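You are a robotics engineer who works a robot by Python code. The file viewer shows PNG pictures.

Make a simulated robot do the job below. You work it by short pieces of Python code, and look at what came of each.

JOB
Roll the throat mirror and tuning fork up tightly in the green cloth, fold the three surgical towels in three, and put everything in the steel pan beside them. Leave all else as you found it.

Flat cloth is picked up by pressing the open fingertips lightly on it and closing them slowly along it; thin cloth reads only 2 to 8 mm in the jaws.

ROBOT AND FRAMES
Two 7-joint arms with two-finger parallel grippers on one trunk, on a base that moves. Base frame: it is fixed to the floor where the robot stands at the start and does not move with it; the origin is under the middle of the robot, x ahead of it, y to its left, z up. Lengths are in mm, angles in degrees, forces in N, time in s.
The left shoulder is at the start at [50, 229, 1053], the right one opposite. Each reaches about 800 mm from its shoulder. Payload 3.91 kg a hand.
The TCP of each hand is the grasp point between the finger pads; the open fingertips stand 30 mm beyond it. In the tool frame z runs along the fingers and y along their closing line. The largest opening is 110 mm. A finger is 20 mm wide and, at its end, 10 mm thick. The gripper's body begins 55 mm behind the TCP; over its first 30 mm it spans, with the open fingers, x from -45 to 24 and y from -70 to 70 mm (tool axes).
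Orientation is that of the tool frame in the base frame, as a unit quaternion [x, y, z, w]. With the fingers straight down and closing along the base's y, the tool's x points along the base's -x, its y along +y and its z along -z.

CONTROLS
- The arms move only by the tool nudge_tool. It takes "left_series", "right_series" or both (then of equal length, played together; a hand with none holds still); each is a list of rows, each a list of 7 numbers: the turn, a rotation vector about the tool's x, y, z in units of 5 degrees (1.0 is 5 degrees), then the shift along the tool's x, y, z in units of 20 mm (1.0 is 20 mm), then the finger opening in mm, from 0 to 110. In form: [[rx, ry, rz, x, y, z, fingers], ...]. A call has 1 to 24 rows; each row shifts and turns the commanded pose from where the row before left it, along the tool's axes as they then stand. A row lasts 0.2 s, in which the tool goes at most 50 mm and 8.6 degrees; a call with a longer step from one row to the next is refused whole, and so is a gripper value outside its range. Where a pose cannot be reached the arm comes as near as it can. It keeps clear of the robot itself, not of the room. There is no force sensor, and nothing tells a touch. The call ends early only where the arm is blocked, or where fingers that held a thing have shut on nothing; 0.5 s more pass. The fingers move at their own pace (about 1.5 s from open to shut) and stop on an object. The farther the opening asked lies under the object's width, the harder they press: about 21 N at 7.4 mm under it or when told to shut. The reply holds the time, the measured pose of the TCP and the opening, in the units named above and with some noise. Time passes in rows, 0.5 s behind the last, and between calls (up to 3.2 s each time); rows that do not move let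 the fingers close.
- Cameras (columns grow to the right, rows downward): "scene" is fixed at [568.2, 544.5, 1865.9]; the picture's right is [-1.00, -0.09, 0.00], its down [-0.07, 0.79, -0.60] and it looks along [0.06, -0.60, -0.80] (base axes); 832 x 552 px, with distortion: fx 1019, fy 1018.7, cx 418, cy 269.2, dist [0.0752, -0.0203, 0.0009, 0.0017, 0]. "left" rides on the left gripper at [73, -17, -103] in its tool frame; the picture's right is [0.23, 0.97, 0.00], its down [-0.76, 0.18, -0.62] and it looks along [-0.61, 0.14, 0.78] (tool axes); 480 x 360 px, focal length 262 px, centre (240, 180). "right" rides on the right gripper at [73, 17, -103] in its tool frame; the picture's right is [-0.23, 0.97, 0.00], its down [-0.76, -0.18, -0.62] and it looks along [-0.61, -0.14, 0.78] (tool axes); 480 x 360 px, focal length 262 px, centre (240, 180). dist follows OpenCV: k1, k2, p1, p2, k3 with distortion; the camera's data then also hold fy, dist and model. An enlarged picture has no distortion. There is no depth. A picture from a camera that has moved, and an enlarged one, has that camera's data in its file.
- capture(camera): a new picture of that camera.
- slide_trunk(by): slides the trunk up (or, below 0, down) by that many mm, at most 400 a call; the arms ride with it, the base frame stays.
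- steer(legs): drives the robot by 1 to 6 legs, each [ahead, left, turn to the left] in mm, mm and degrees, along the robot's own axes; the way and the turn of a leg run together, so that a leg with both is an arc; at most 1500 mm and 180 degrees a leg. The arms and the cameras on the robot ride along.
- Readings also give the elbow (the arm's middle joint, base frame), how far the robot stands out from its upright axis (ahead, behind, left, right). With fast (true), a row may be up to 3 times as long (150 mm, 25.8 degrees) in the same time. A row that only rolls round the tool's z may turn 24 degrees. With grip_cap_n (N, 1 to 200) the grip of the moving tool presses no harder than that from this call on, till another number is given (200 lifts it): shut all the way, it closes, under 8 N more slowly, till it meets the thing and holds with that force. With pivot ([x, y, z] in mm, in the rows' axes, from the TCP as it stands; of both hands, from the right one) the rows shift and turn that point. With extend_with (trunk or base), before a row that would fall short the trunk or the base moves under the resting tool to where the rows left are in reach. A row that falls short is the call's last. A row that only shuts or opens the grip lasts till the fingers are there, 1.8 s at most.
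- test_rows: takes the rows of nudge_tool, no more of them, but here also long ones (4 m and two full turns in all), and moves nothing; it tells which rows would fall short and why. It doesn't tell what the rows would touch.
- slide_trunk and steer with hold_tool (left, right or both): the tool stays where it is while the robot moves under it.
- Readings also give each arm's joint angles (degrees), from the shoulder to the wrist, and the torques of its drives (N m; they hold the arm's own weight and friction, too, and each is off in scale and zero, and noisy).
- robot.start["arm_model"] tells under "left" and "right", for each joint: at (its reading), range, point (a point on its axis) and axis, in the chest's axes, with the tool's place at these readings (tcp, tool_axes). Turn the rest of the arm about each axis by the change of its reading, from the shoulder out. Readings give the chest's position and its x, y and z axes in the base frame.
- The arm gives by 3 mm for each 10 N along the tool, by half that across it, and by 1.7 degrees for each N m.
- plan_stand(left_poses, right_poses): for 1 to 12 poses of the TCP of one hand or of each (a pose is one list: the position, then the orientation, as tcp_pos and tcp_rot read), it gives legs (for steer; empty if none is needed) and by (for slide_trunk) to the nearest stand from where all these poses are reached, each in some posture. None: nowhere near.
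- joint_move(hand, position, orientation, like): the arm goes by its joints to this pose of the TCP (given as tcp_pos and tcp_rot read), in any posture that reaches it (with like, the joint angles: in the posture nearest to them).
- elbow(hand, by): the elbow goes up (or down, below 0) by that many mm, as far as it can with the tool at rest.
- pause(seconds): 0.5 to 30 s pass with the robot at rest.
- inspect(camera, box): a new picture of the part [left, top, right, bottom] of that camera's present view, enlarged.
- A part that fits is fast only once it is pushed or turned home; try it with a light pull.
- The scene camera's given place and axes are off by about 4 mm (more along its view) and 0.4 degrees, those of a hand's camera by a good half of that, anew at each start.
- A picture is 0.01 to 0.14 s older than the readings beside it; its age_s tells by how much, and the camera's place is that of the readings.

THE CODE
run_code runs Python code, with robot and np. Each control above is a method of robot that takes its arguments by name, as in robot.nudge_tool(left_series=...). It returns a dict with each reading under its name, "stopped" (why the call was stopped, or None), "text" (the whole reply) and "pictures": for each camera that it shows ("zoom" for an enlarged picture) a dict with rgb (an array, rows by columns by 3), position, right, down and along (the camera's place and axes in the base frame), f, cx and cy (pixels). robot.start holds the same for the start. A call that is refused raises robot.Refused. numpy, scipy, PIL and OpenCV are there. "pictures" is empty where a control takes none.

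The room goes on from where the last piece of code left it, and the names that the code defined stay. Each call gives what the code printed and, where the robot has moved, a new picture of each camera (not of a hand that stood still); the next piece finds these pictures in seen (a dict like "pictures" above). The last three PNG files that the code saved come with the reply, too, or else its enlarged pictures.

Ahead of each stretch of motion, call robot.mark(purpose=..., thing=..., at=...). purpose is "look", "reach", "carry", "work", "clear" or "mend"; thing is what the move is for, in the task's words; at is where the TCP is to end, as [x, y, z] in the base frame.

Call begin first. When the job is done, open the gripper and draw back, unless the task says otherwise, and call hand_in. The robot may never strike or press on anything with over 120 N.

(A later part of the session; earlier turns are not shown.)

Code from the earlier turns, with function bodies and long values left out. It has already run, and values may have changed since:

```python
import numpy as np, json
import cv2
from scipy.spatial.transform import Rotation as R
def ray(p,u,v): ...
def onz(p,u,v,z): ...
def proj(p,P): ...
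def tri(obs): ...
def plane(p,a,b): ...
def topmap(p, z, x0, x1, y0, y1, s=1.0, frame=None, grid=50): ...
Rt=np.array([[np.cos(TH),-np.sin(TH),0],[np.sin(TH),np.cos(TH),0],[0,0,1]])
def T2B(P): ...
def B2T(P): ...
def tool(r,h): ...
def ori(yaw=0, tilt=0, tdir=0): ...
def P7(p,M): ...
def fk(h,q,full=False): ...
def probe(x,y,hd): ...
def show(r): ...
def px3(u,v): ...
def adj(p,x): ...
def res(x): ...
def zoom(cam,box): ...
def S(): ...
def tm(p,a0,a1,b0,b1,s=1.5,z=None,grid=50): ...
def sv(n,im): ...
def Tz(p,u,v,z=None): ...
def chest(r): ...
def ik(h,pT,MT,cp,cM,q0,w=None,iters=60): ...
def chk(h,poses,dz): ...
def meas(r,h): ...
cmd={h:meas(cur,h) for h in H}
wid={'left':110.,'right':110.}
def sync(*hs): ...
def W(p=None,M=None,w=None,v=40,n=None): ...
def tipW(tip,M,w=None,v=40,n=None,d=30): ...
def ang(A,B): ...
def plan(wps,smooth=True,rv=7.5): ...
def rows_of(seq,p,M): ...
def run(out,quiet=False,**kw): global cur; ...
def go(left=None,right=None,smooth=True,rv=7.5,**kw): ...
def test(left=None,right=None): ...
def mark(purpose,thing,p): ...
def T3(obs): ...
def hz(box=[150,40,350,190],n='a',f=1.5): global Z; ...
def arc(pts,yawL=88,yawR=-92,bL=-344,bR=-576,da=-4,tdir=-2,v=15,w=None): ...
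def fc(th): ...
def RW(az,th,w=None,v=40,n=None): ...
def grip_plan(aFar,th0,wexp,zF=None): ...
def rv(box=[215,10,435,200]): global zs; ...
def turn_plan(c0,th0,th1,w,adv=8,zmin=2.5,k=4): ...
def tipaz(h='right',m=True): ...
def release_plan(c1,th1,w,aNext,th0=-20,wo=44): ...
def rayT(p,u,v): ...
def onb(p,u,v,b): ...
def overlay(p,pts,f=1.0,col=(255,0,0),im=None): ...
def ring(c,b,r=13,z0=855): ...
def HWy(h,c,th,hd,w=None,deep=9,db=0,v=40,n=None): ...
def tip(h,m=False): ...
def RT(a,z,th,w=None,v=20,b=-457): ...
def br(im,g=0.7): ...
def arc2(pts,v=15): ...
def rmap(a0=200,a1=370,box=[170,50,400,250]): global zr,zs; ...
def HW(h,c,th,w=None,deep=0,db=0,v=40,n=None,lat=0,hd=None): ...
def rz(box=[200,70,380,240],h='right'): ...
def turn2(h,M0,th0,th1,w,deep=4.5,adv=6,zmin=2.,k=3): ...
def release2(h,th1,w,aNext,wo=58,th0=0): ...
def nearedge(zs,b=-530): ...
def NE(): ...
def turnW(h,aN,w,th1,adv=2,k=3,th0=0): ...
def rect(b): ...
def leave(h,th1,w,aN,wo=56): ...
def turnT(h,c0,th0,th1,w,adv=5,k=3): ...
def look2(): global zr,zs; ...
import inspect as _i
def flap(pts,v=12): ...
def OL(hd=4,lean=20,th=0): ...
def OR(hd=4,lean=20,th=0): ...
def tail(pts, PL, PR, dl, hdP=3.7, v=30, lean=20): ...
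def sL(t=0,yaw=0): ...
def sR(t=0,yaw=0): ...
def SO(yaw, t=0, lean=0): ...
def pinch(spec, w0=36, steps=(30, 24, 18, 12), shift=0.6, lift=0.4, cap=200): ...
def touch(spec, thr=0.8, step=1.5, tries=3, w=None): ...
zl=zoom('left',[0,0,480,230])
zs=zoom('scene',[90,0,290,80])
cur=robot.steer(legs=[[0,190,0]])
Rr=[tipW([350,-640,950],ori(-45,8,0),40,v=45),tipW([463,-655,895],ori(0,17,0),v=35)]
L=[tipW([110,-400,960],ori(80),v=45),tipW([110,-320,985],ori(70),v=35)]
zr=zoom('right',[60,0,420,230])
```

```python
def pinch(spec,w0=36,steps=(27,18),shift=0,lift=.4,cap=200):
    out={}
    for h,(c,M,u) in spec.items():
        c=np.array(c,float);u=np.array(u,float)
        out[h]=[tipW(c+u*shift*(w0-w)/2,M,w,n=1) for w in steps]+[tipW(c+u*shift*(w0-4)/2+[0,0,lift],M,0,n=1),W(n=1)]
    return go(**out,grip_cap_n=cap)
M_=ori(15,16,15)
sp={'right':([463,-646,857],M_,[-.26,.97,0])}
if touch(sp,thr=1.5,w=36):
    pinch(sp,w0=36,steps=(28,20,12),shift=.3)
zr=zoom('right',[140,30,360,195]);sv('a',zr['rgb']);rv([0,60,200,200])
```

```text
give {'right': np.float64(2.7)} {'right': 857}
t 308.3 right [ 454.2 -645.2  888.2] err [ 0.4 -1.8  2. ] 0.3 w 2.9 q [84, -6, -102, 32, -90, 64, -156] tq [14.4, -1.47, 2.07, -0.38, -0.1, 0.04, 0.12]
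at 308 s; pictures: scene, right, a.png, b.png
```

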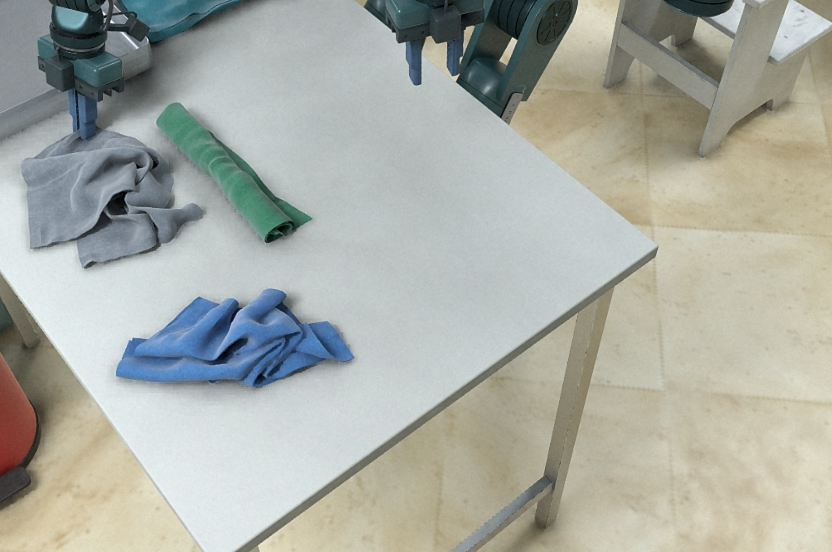

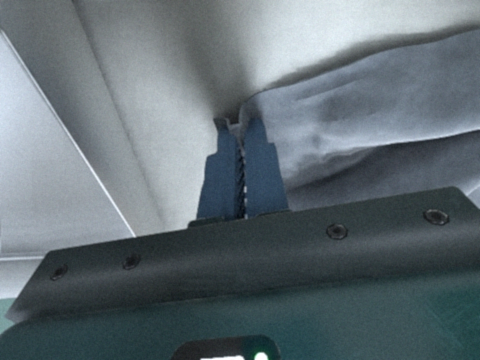

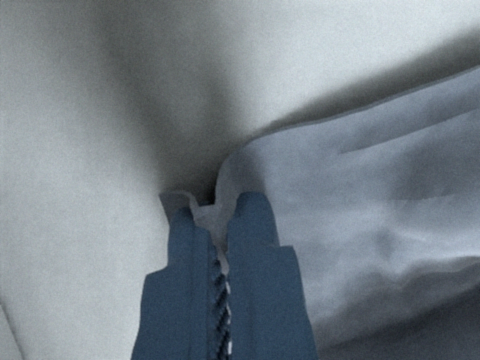

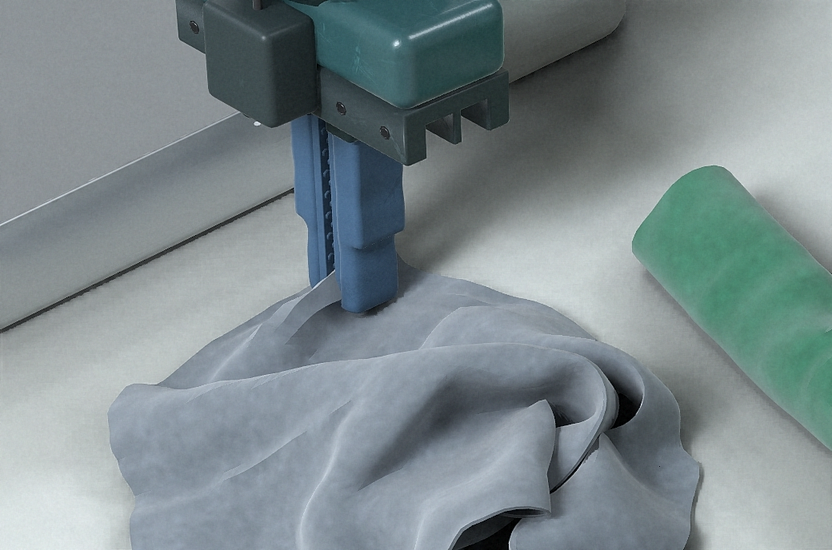

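```python
Rr=[tipW([466,-640,900],ori(12,18,15),v=20),tipW([480,-615,1030],ori(8,28,15),v=38),tipW([470,-590,1200],ori(8,45,18),v=42),tipW([430,-570,1350],ori(10,62,20),v=42),tipW([310,-515,1362],ori(15,56,25),v=35),tipW([235,-478,1335],ori(20,52,30),v=25)]
test(None,Rr)
```

```text
every row is in reach
at 308 s; pictures: scene
```

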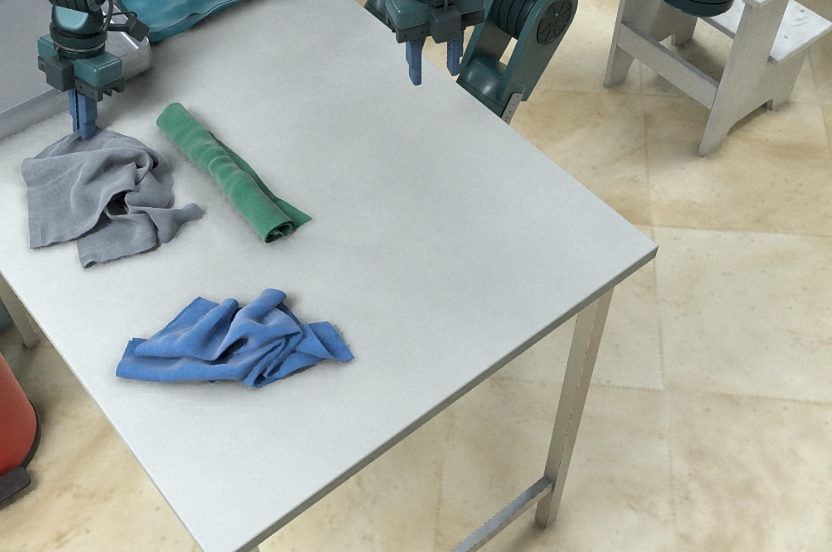

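```python
mark('work','grey towel',[215,-490,1353])
go(right=Rr)
s0=S();zs=zoom('scene',[180,0,480,200]);sv('b',zs['rgb'])
```

```text
t 313.9 right [ 214.6 -491.2 1353.3] err [ 0.1 -1.4 -0.2] 0.2 w 2.9 q [137, 1, -83, 81, -88, 74, -110] tq [9.2, 3.99, 3.6, -4.58, -0.99, -0.35, 0.07]
at 314 s; pictures: scene, right, b.png
```

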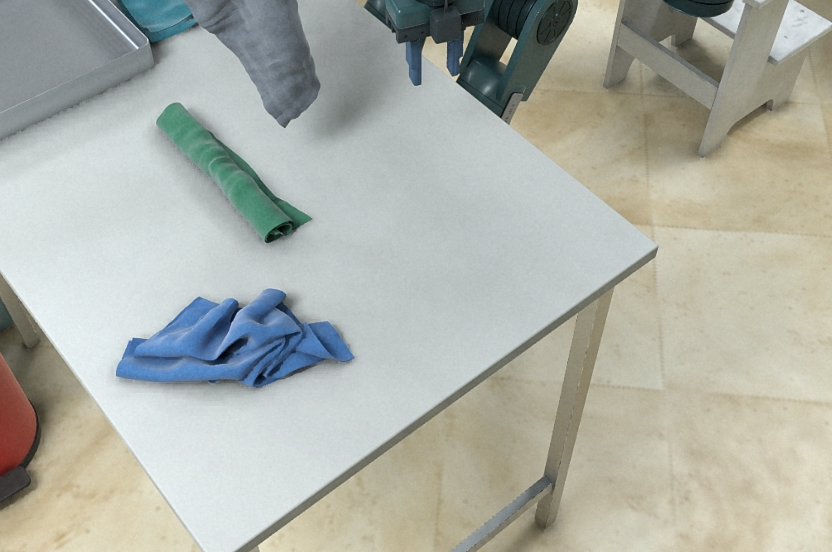

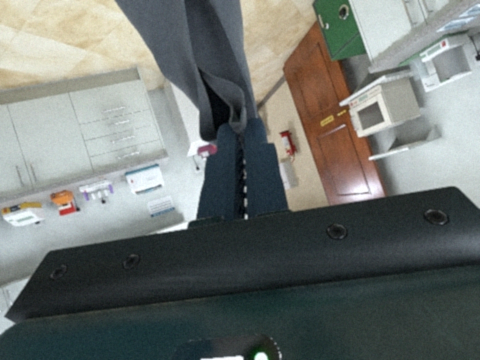

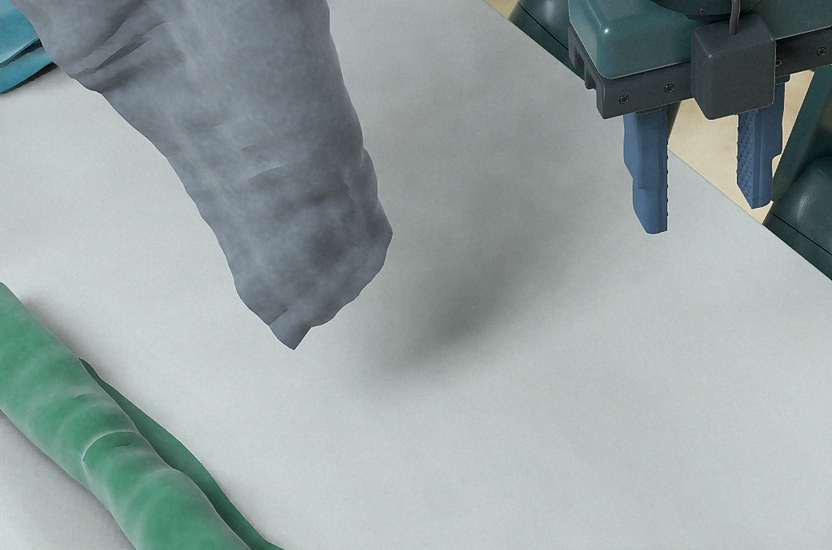

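```python
def HZ(hd,t=90,roll=0): return ori(hd+180,t,hd)@R.from_euler('z',roll,degrees=True).as_matrix()
L=[tipW([115,-330,1040],ori(100,42,-55),v=40),tipW([125,-345,1100],HZ(-52,82),30,v=40)]
test(L,None)
mark('reach','grey towel',[107,-322,1104])
go(left=L,rv=8.4)
zl=zoom('left',[60,0,420,240]);sv('a',cv2.resize(zl['rgb'],None,fx=2,fy=2,interpolation=cv2.INTER_CUBIC))
```

```text
every row is in reach
t 320.4 left [ 106.6 -322.2 1104.9] err [-0.1 -0.6  0.7] 0.3 w 30.3 q [114, 129, -110, 134, -31, 48, -70] tq [-0.78, -4.42, 4.83, 0.88, 0.64, -0.46, 0.07]
at 320 s; pictures: scene, left, a.png
```

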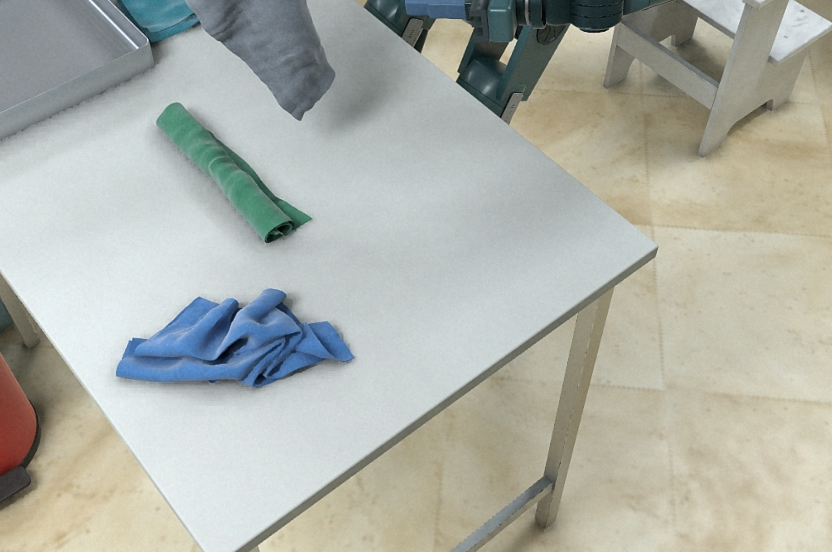

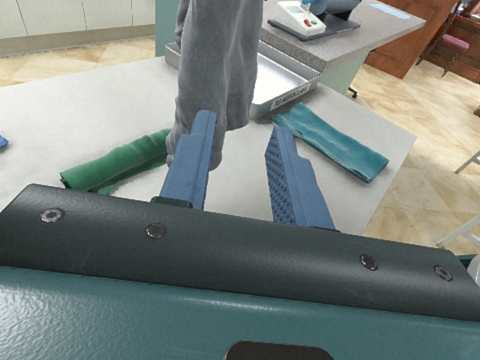

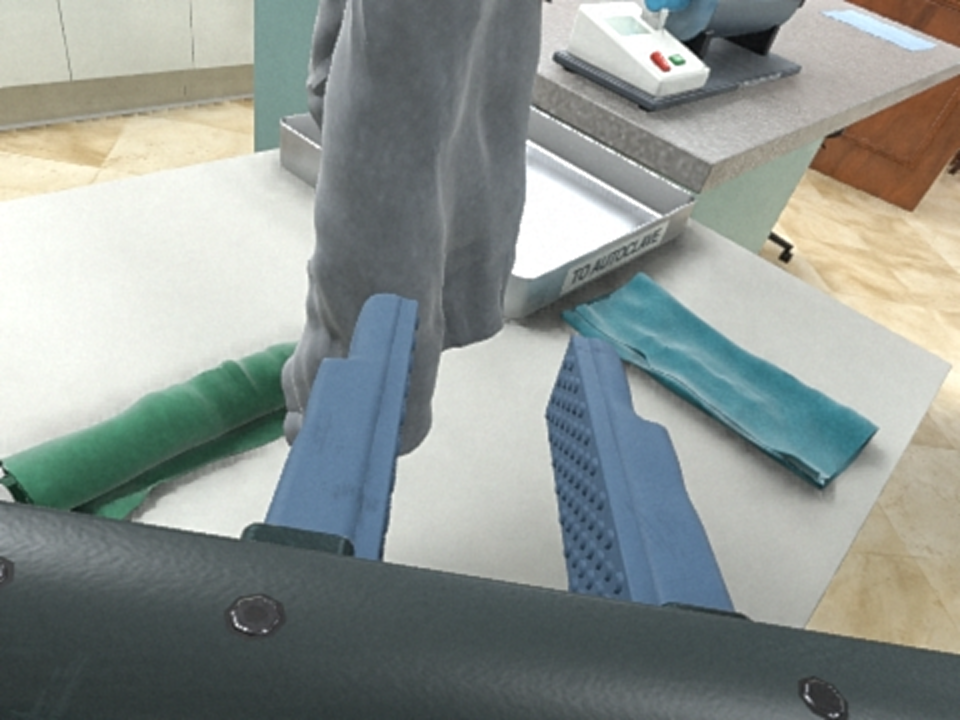

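```python
def roll(h,deg,step=16):
    global cur
    n=int(np.ceil(abs(deg)/step));k=np.sin(np.pi*(np.arange(n)+.5)/n)**.6;k=k/k.sum()*deg
    while np.abs(k).max()>23.5:
        n+=1;k=np.sin(np.pi*(np.arange(n)+.5)/n)**.6;k=k/k.sum()*deg
    cur=robot.nudge_tool(**{h+'_series':[[0,0,float(x)/5,0,0,0,wid[h]] for x in k]})
    cmd[h]=(cmd[h][0],cmd[h][1]@R.from_euler('z',deg,degrees=True).as_matrix())
    if cur['stopped']: print(cur['text']);sync(h)
    print(h,'q',np.round(cur[h+'_joint angles']),cur[h+'_width'])
print([l for l in cur['text'].split('\n') if 'allow' in l])
Mt=cmd['right'][1]@R.from_euler('z',255,degrees=True).as_matrix();print(Mt.round(2));print(ori(125,52,30).round(2))
```

```text
["left joints allow a turn about the tool's z of: [130.0, -330.0]"]
[[ 0.54 -0.49  0.68]
 [-0.84 -0.38  0.39]
 [ 0.07 -0.79 -0.62]]
[[ 0.54 -0.49  0.68]
 [-0.84 -0.38  0.39]
 [ 0.07 -0.79 -0.62]]
at 320 s; pictures: none, as the robot has not moved
```

```python
mark('work','grey towel',[235,-480,1285])
roll('right',250)
M_=cmd['right'][1]
go(right=[tipW([250,-470,1268],M_,v=10)])
cur=robot.pause(seconds=1.0)
zl=zoom('left',[60,0,420,240]);sv('a',cv2.resize(zl['rgb'],None,fx=2,fy=2,interpolation=cv2.INTER_CUBIC))
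zs=zoom('scene',[130,0,400,180]);sv('b',zs['rgb'])
```

```text
right q [141.   2. -88.  81. -83.  70. 140.] 2.9
t 325.8 right [ 229.2 -483.2 1286. ] err [-0.4 -1.3 -0.5] 0.2 w 2.9 q [138, 1, -94, 89, -89, 63, 148] tq [9.45, 4.98, 3.88, -4.67, -0.94, -0.21, 0.1]
at 327 s; pictures: scene, right, a.png, b.png
```

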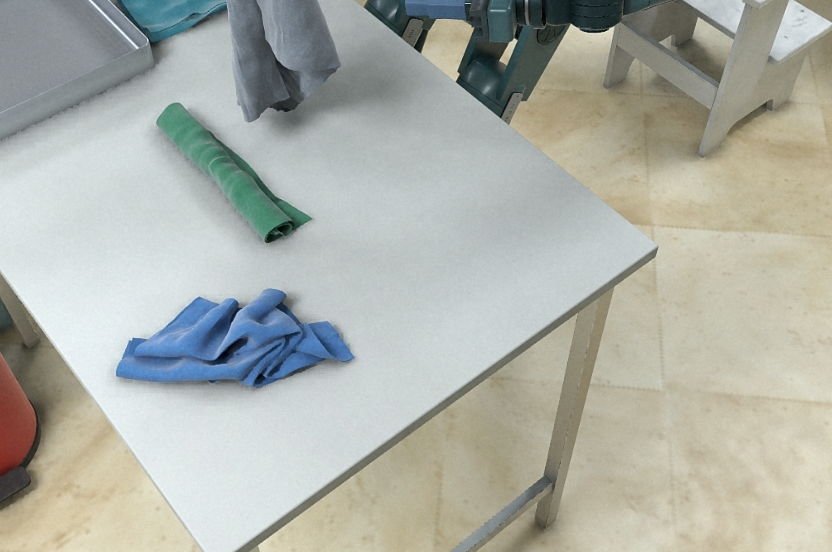

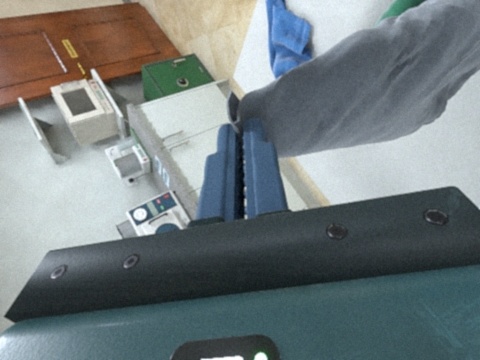

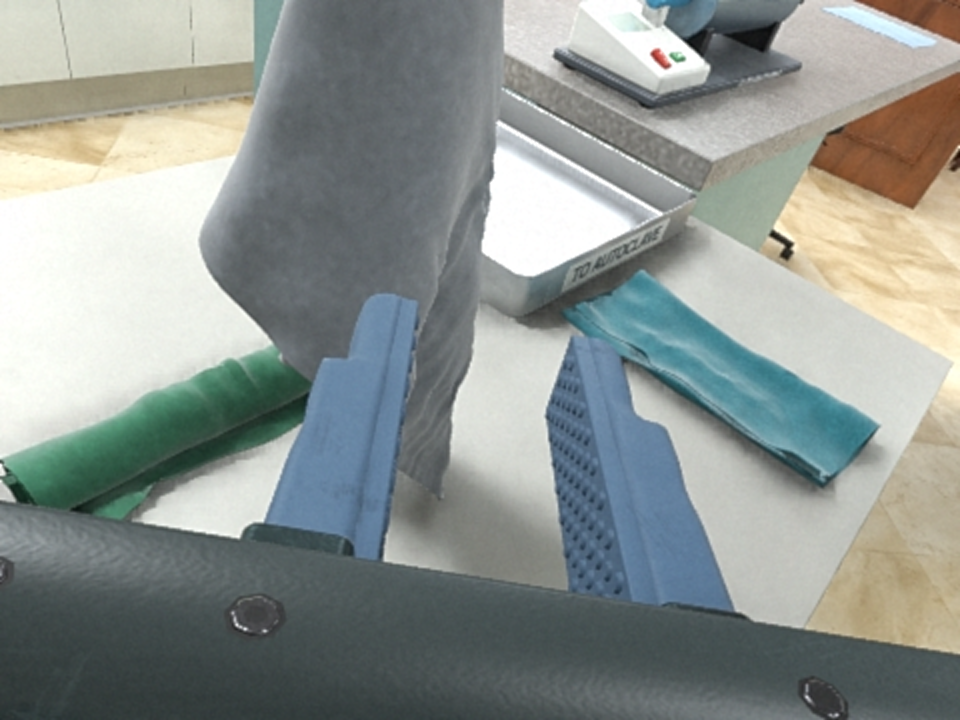

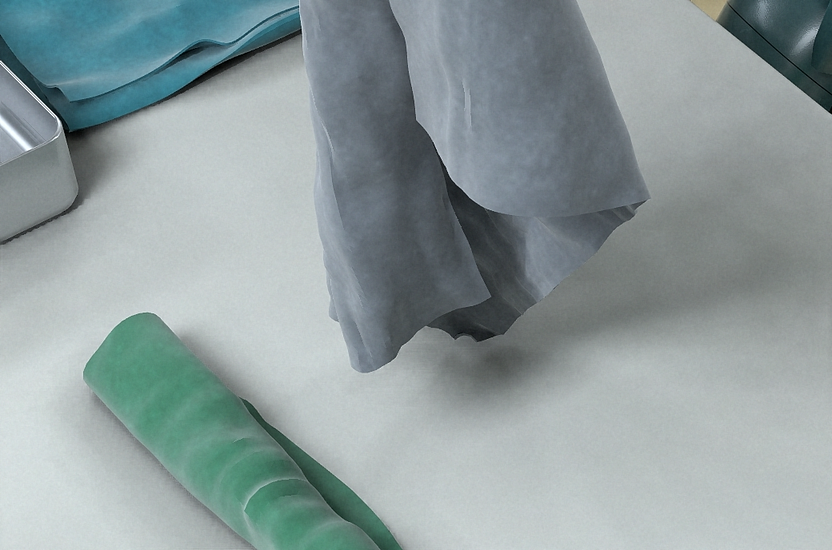

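```python
go(right=[tipW([250,-470,1215],M_,v=9)])
cur=robot.pause(seconds=1.5)
zl=zoom('left',[60,0,420,240]);sv('a',cv2.resize(zl['rgb'],None,fx=2,fy=2,interpolation=cv2.INTER_CUBIC))
zs=zoom('scene',[130,0,400,180]);sv('b',zs['rgb'])
```

```text
t 330.9 right [ 228.7 -483.3 1233.1] err [-0.8 -1.5 -0.4] 0.3 w 2.9 q [135, 1, -98, 96, -97, 59, 156] tq [9.45, 3.88, 3.9, -4.95, -0.96, -0.12, 0.09]
at 333 s; pictures: scene, right, a.png, b.png
```

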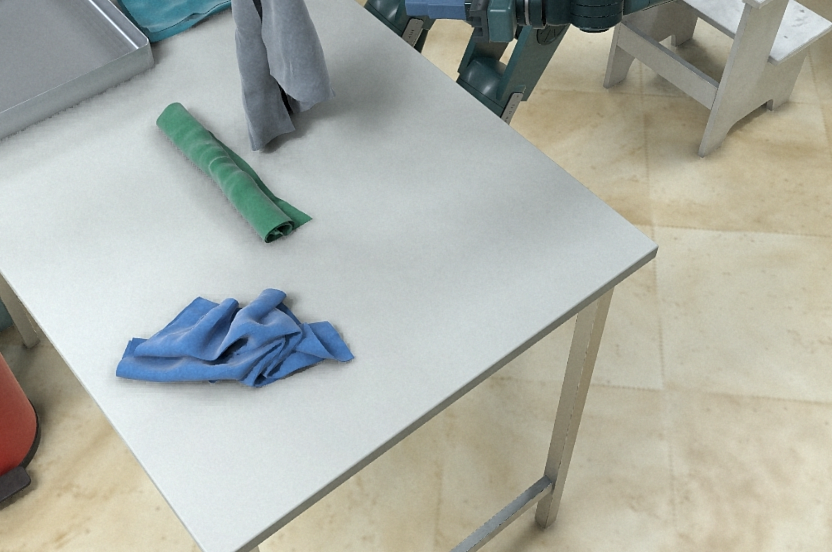

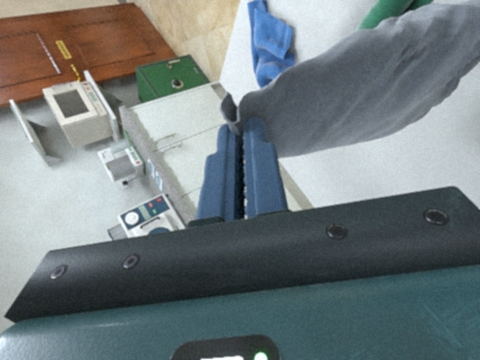

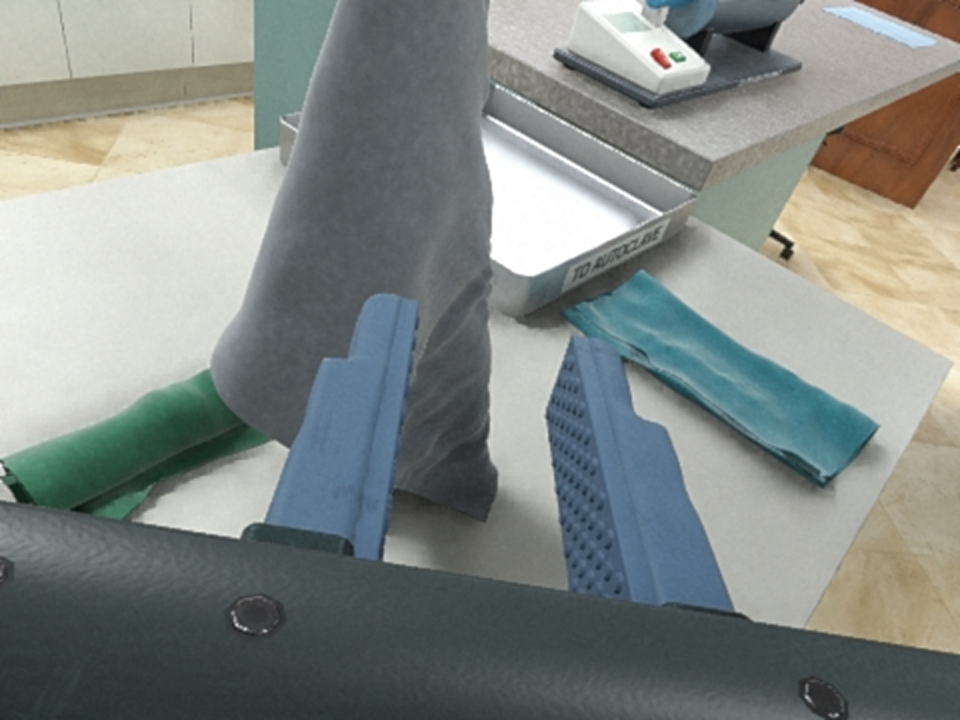

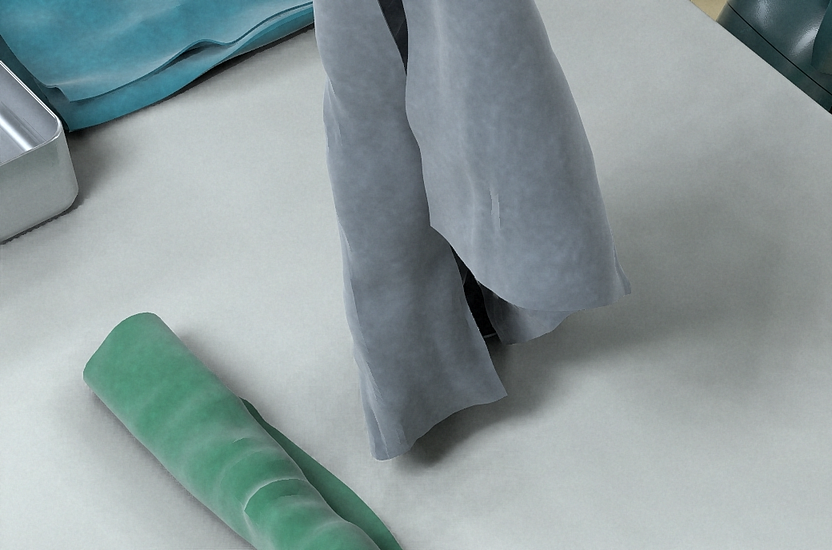

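```python
top=tip('right',True)
for name,(u,v) in {'C':(430,226),'lobe bottom':(540,310),'lobe right':(630,293),'D':(506,397),'edge mid':(408,100)}.items():
    print(name,[(z,Tz(zs,u,v,z)[:2].round(0).tolist(),round(float(np.linalg.norm(Tz(zs,u,v,z)-top)))) for z in (870,900,930,950,970,990,1020,1050)])
for name,(u,v) in {'lobe left':(105,185),'tip':(243,260),'lobe b':(135,220)}.items():
    print(name,[(z,Tz(zl,u,v,z)[:2].round(0).tolist(),round(float(np.linalg.norm(Tz(zl,u,v,z)-top)))) for z in (856,870,900,930,950,970,990)])
ze=zoom('scene',[235,20,345,130]);sv('b',ze['rgb'])
```

```text
C [(870, [201.0, -572.0], 363), (900, [218.0, -542.0], 324), (930, [234.0, -512.0], 288), (950, [246.0, -492.0], 266), (970, [257.0, -472.0], 245), (990, [268.0, -451.0], 227), (1020, [285.0, -421.0], 204), (1050, [302.0, -391.0], 191)]
lobe bottom [(870, [195.0, -492.0], 350), (900, [212.0, -464.0], 317), (930, [229.0, -437.0], 288), (950, [240.0, -418.0], 270), (970, [252.0, -400.0], 255), (990, [263.0, -381.0], 243), (1020, [280.0, -353.0], 230), (1050, [297.0, -326.0], 225)]
lobe right [(870, [156.0, -474.0], 357), (900, [174.0, -447.0], 325), (930, [193.0, -420.0], 295), (950, [205.0, -402.0], 278), (970, [217.0, -384.0], 262), (990, [229.0, -366.0], 249), (1020, [247.0, -338.0], 236), (1050, [265.0, -311.0], 230)]
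D [(870, [240.0, -456.0], 345), (900, [256.0, -429.0], 318), (930, [271.0, -403.0], 294), (950, [282.0, -385.0], 281), (970, [292.0, -367.0], 270), (990, [303.0, -349.0], 261), (1020, [319.0, -323.0], 255), (1050, [334.0, -296.0], 255)]
edge mid [(870, [156.0, -654.0], 402), (900, [174.0, -622.0], 357), (930, [193.0, -589.0], 314), (950, [205.0, -567.0], 285), (970, [217.0, -546.0], 258), (990, [229.0, -524.0], 232), (1020, [247.0, -491.0], 196), (1050, [265.0, -459.0], 166)]
lobe left [(856, [403.0, -464.0], 391), (870, [389.0, -455.0], 372), (900, [358.0, -435.0], 335), (930, [328.0, -415.0], 301), (950, [308.0, -401.0], 280), (970, [288.0, -388.0], 262), (990, [267.0, -375.0], 246)]
tip [(856, [188.0, -514.0], 367), (870, [183.0, -502.0], 353), (900, [172.0, -478.0], 325), (930, [160.0, -453.0], 299), (950, [153.0, -437.0], 284), (970, [146.0, -421.0], 271), (990, [138.0, -404.0], 260)]
lobe b [(856, [325.0, -453.0], 367), (870, [314.0, -444.0], 352), (900, [291.0, -425.0], 321), (930, [267.0, -406.0], 293), (950, [252.0, -393.0], 276), (970, [236.0, -380.0], 262), (990, [221.0, -368.0], 249)]
at 333 s; pictures: b.png
```

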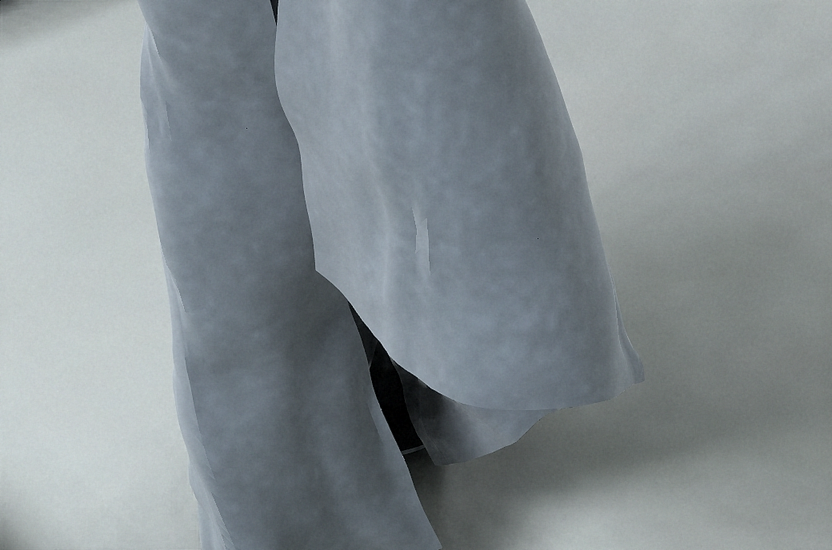

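```python
Mr=cmd['right'][1]@R.from_euler('z',-30,degrees=True).as_matrix()
L=[tipW([170,-335,1010],HZ(-62,86),v=30),tipW([215,-345,942],HZ(-72,90),30,v=25)]
Rr=[tipW([250,-470,1222],cmd['right'][1]@R.from_euler('z',-20,degrees=True).as_matrix(),v=10),tipW([250,-470,1226],Mr,v=10)]
test(L,Rr)
mark('reach','grey towel',[206,-316,942])
go(left=L,right=Rr)
cur=robot.pause(seconds=1.0)
zl=zoom('left',[60,0,420,240]);sv('a',cv2.resize(zl['rgb'],None,fx=2,fy=2,interpolation=cv2.INTER_CUBIC))
zs=zoom('scene',[200,0,440,170]);sv('b',zs['rgb'])
```

```text
every row is in reach
t 334.6 left [ 205.4 -317.3  942.6] err [-0.3 -0.8  0.6] 0.2 w 30.3 q [97, 77, -143, 91, 24, 69, -140] tq [8.25, -1.93, 4.86, 0.3, 0.5, 0.56, 0.17]
t 334.6 right [ 229.2 -483.4 1244.8] err [-0.4 -1.6  0.3] 0.3 w 2.9 q [137, 1, -98, 95, -94, 59, 125] tq [10.26, 4.82, 3.66, -4.31, -0.85, -0.19, 0.01]
at 336 s; pictures: scene, right, left, a.png, b.png
```

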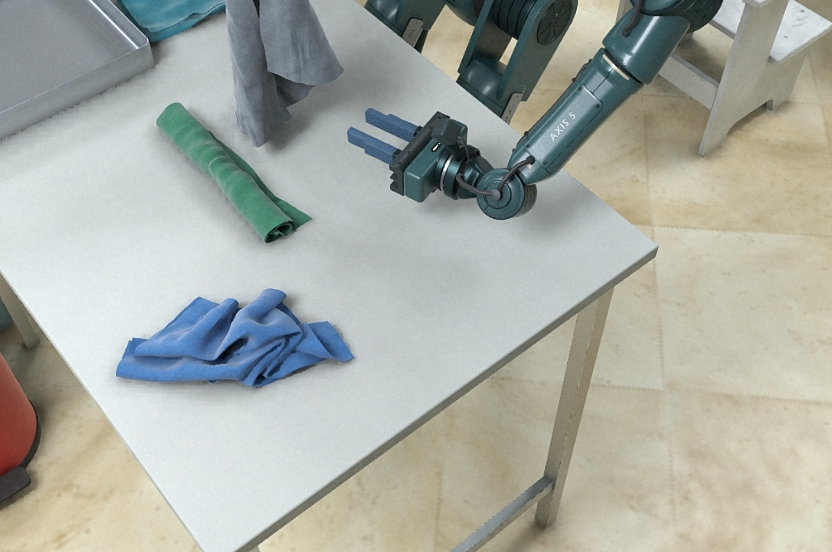

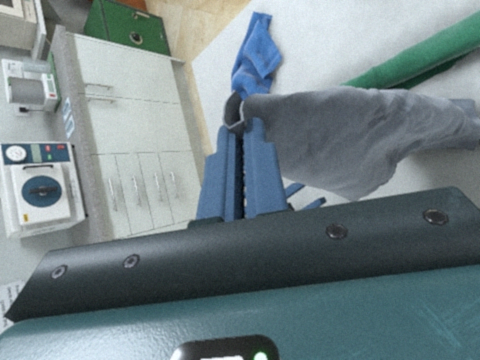

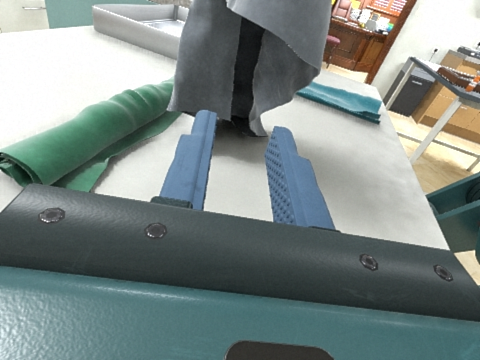

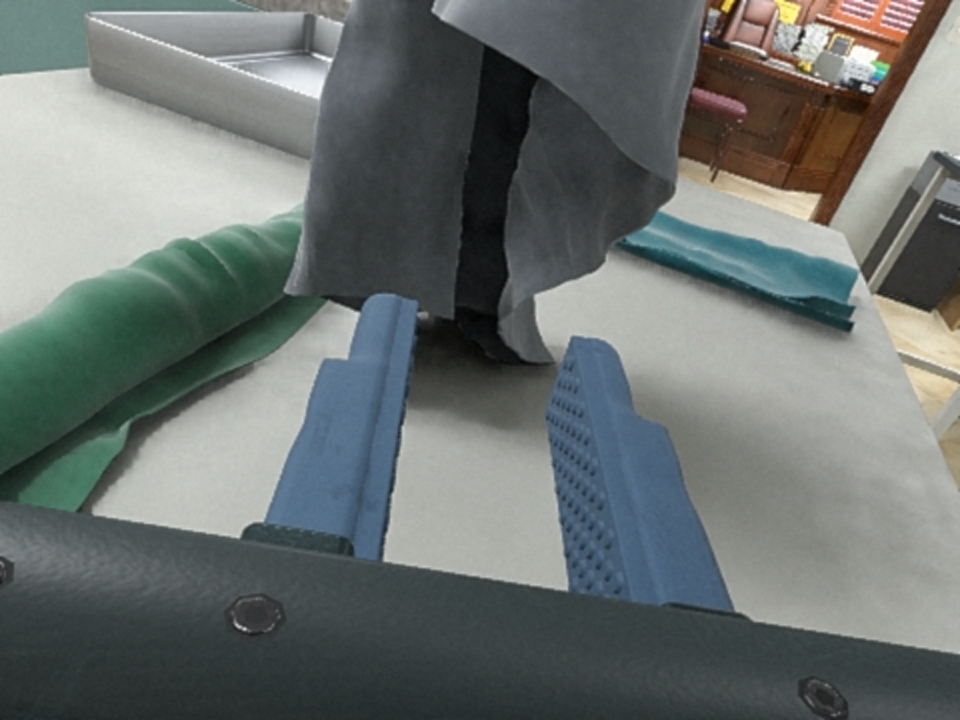

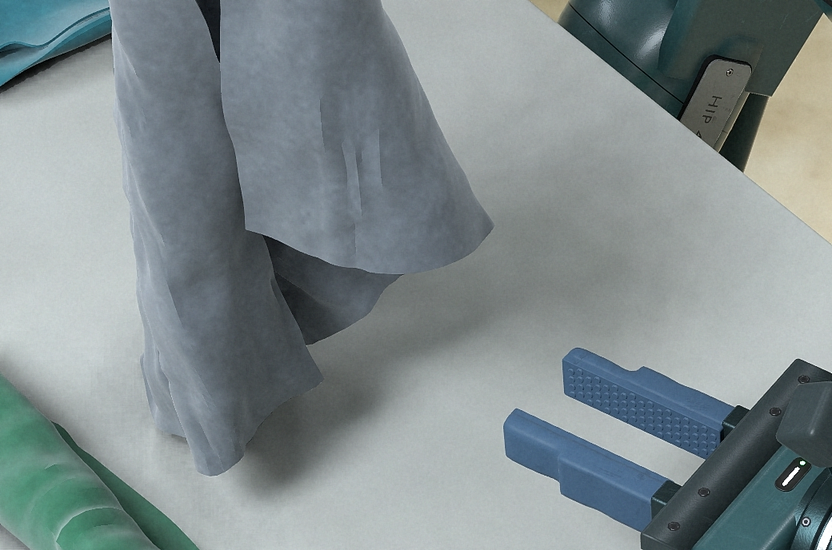

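```python
def ray(p,u,v):
    d=np.array(p['along'])+np.array(p['right'])*(u-p['cx'])/p['f']+np.array(p['down'])*(v-p['cy'])/p['f']
    o=B2T(p['position']);d=Rt.T@d;return o,d/np.linalg.norm(d)
def curve3(pA,ptsA,pB,polyB):
    polyB=np.array(polyB,float);t=np.linspace(0,len(polyB)-1,200);P=np.stack([np.interp(t,np.arange(len(polyB)),polyB[:,i]) for i in range(2)],1)
    for (u,v) in ptsA:
        o,d=ray(pA,u,v);best=None
        for q in P:
            o2,d2=ray(pB,*q);n=np.cross(d,d2);e=abs((o2-o)@n)/np.linalg.norm(n)
            if best is None or e<best[0]:
                s=np.linalg.lstsq(np.stack([d,-d2],1),o2-o,rcond=None)[0];best=(e,o+d*s[0],q)
        print((u,v),best[1].round(0),round(best[0],1),best[2].round())
print('C',T3([(zl,217,7),(zs,246,229)]),'outer',T3([(zl,338,95),(zs,493,226)]),'D',T3([(zl,227,160),(zs,323,380)]))
curve3(zl,[(217,7),(235,17),(255,30),(280,46),(305,70),(325,85)],zs,[(246,229),(270,236),(310,254),(350,269),(390,274),(440,267),(475,250),(493,226)])
ze=zoom('left',[200,0,350,112]);sv('a',cv2.resize(ze['rgb'],None,fx=2,fy=2,interpolation=cv2.INTER_CUBIC))
```

```text
C (array([-151. ,  -64.4,  994.8]), array([3.1, 3.1])) outer (array([-180.3,   27.4,  978.5]), array([2.7, 2.7])) D (array([-167.8,  -45.2,  902.4]), array([0.9, 0.9]))
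(217, 7) [ 258. -402.  997.] 4.2 [350. 269.]
(235, 17) [ 262. -447.  991.] 0.0 [272. 237.]
(255, 30) [ 235. -394.  994.] 0.1 [408. 271.]
(280, 46) [ 221. -390.  992.] 0.2 [442. 266.]
(305, 70) [ 208. -396.  985.] 0.1 [462. 256.]
(325, 85) [ 197. -401.  980.] 0.1 [478. 246.]
at 336 s; pictures: a.png
```

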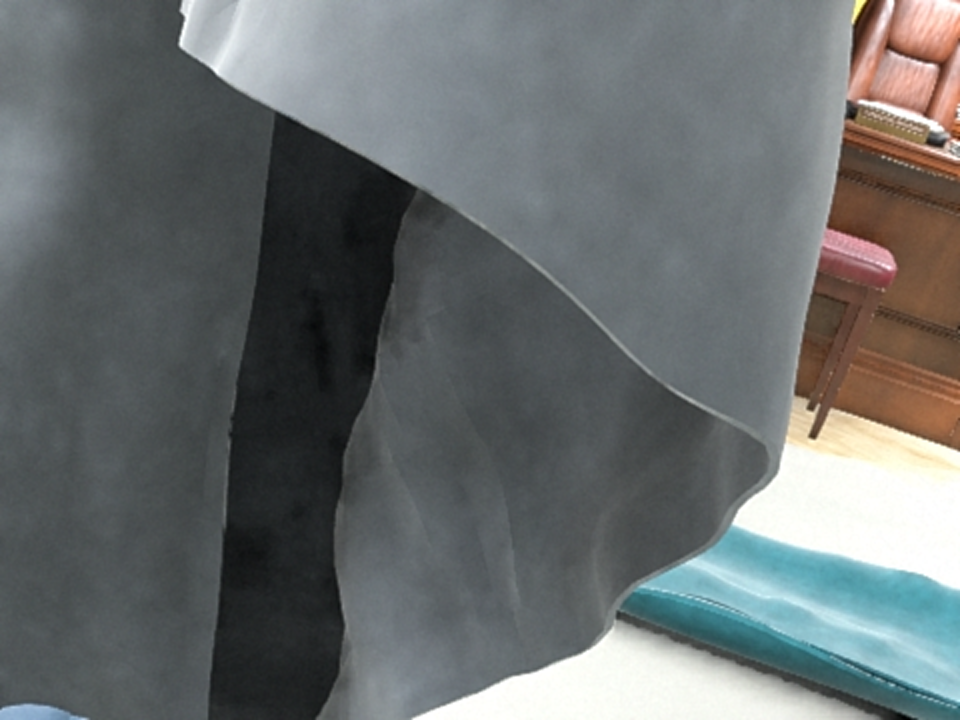

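```python
rayT=ray
def ray(p,u,v):
    x,y=(u-p['cx'])/p['f'],(v-p['cy'])/p.get('fy',p['f'])
    if p.get('dist') is not None and np.any(p.get('dist')):
        x,y=cv2.undistortPoints(np.array([[[u,v]]],float),np.array([[p['f'],0,p['cx']],[0,p.get('fy',p['f']),p['cy']],[0,0,1.]]),np.array(p['dist'],float))[0,0]
    d=np.array(p['along'])+np.array(p['right'])*x+np.array(p['down'])*y
    return np.array(p['position'],float),d/np.linalg.norm(d)
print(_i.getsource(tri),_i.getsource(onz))
print('C',T3([(zl,217,7),(zs,246,229)]),Tz(zs,246,229,995))
M_=HZ(-68,90)
L=[tipW([250,-398,966],M_,38,v=25),tipW([270,-449,974],M_,v=18),tipW([271,-451,1005],M_,v=10)]
test(L,None)
```

```text
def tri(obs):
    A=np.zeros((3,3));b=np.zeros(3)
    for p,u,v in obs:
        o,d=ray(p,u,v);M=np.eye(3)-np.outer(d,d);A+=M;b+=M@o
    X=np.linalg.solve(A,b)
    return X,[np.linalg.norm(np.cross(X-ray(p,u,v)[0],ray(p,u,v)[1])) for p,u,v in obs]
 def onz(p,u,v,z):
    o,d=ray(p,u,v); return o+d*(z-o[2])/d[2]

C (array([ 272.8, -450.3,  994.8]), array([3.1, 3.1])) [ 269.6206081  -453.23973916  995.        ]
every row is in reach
at 336 s; pictures: scene
```

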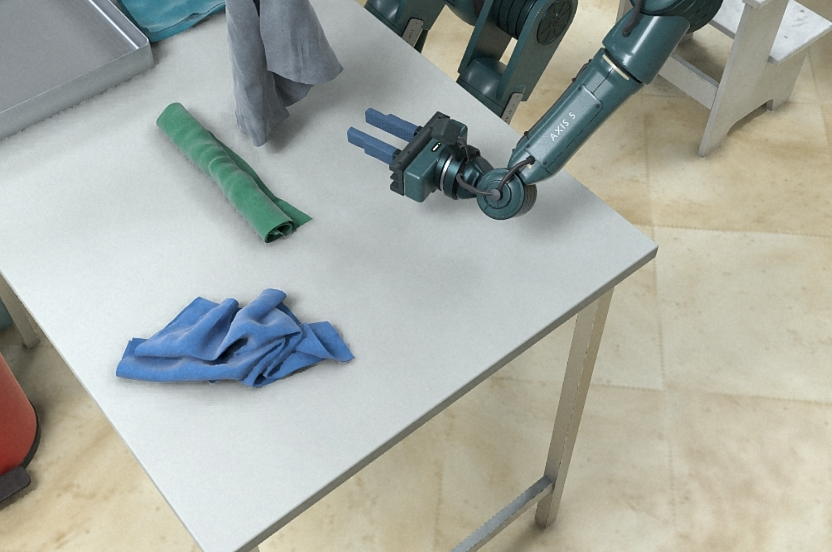

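```python
mark('reach','grey towel',[260,-423,1005])
go(left=L[:2])
zl=zoom('left',[110,0,390,210]);sv('a',cv2.resize(zl['rgb'],None,fx=2,fy=2,interpolation=cv2.INTER_CUBIC))
zs=zoom('scene',[220,10,400,150]);sv('b',zs['rgb'])
```

```text
t 338.3 left [ 258.3 -422.1  974. ] err [-0.5 -0.9  0. ] 0.3 w 38.4 q [84, 71, -119, 101, 29, 46, -140] tq [9.41, 0.5, 5.78, 0.82, 0.43, 0.71, 0.12]
at 339 s; pictures: scene, left, a.png, b.png
```

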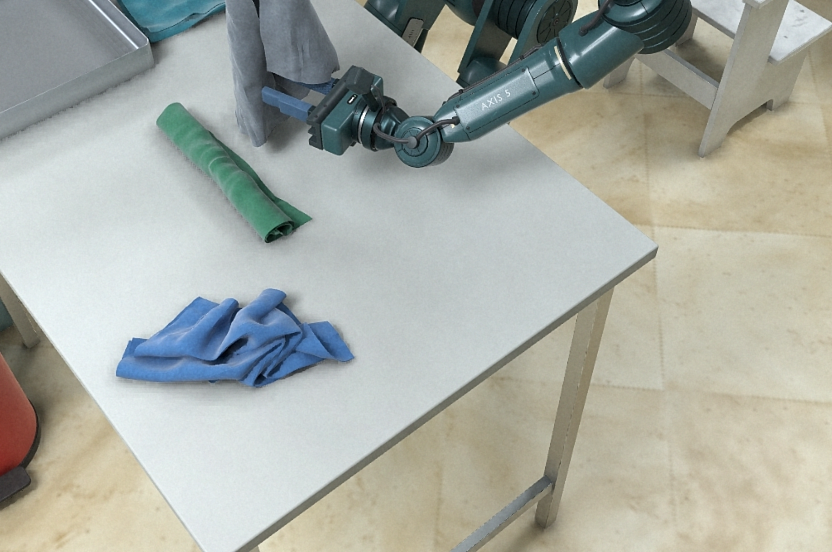

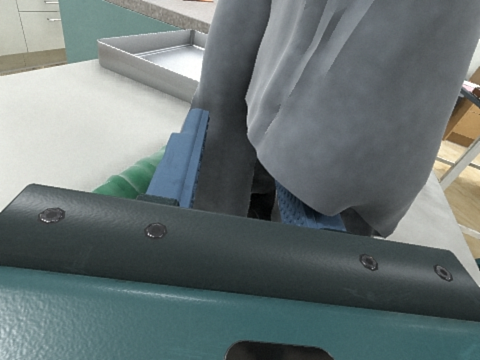

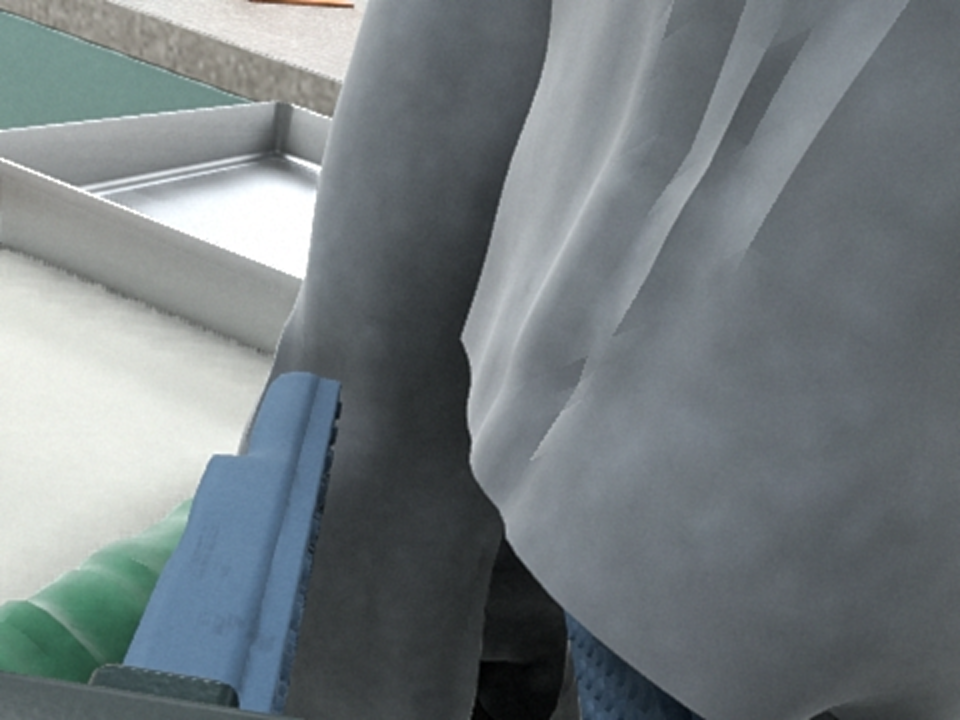

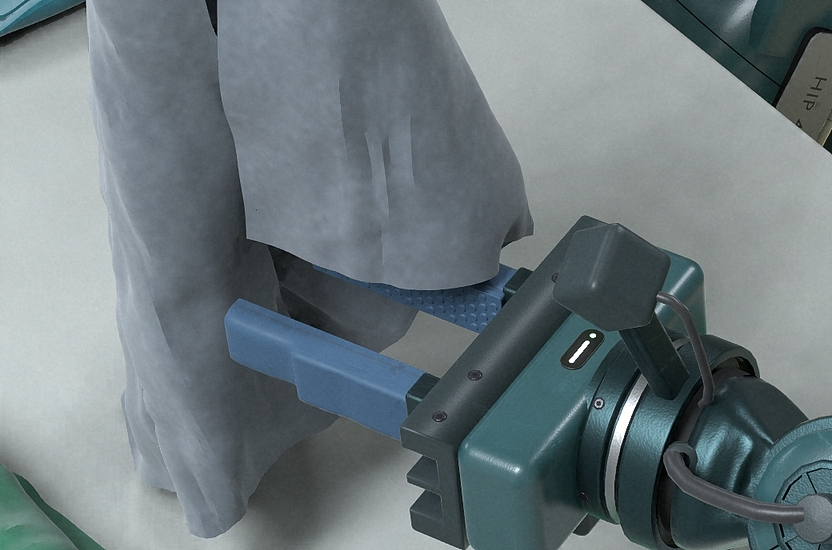

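```python
print('C',T3([(zl,231,169),(zs,246,238)]),'tip corner',T3([(zl,170,190),(zs,240,298)]),tip('left',True))
M2=HZ(-68,102)
go(left=[tipW([271,-450,1004],M2,v=10)])
z1=zoom('left',[110,0,390,210]);s1=zoom('scene',[220,10,400,150])
sv('a',z1['rgb']);sv('b',s1['rgb'])
```

```text
C (array([ 272.4, -450.6,  998. ]), array([0.7, 0.7])) tip corner (array([ 285.4, -436.6,  990.3]), array([0.3, 0.3])) [ 269.42011925 -449.93736066  974.05011373]
t 339.5 left [ 259.7 -423.5  998.6] err [-0.3 -0.7  0.8] 0.5 w 38.4 q [78, 70, -114, 100, 38, 56, -147] tq [10.0, 1.39, 5.87, 1.16, 0.32, 0.62, 0.15]
at 340 s; pictures: scene, left, a.png, b.png
```

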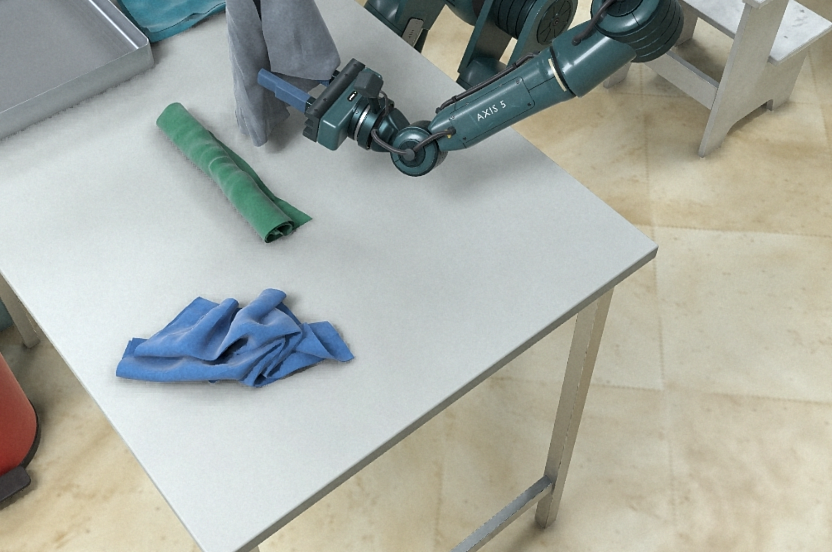

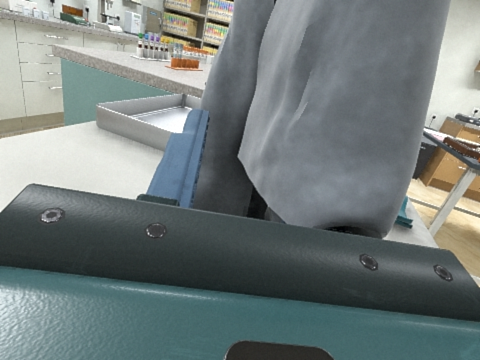

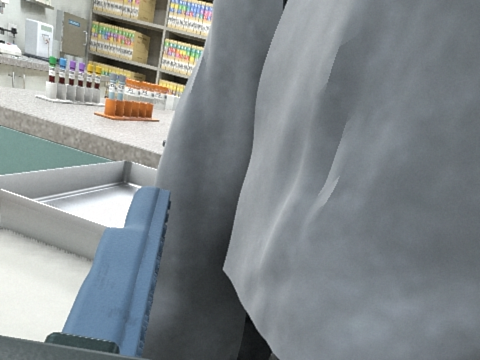

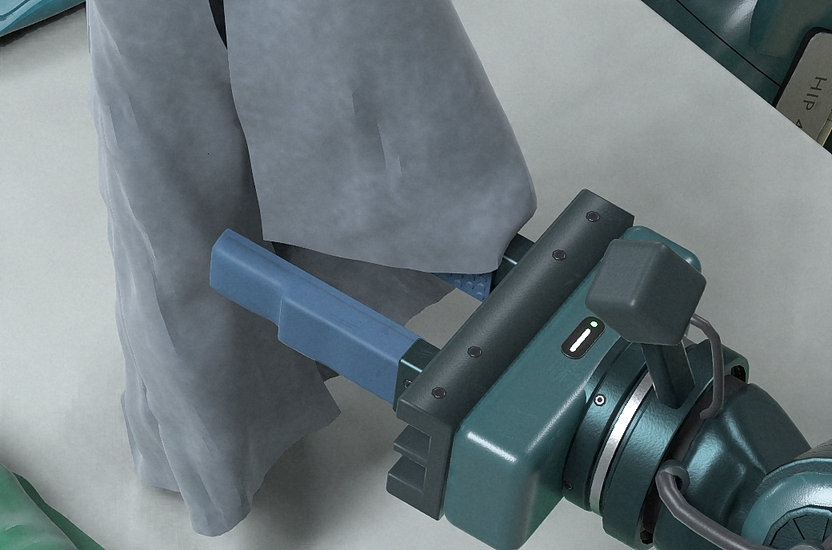

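```python
C,e=T3([(z1,223,267),(s1,263,239)]);p,M=meas(cur,'left');print(C,e,'in tool frame (from tip)',(M.T@(C-tip('left',True))).round(1))
go(left=[tipW([270.5,-449,1008],M2,v=8),W(w=0,n=1),W(n=1)],grip_cap_n=200)
z1=zoom('left',[110,0,390,210]);s1=zoom('scene',[220,10,400,150])
sv('a',z1['rgb']);sv('b',s1['rgb'])
```

```text
[ 267.4 -448.5  996.6] [0.4 0.4] in tool frame (from tip) [-7.2  2.2 -4.9]
t 341.8 left [ 259.4 -422.1 1002.2] err [-0.1 -0.3  0.4] 0.3 w 2.1 q [78, 70, -114, 100, 37, 56, -146] tq [9.46, 0.52, 6.05, 0.99, 0.41, 0.69, 0.11]
at 342 s; pictures: scene, left, a.png, b.png
```

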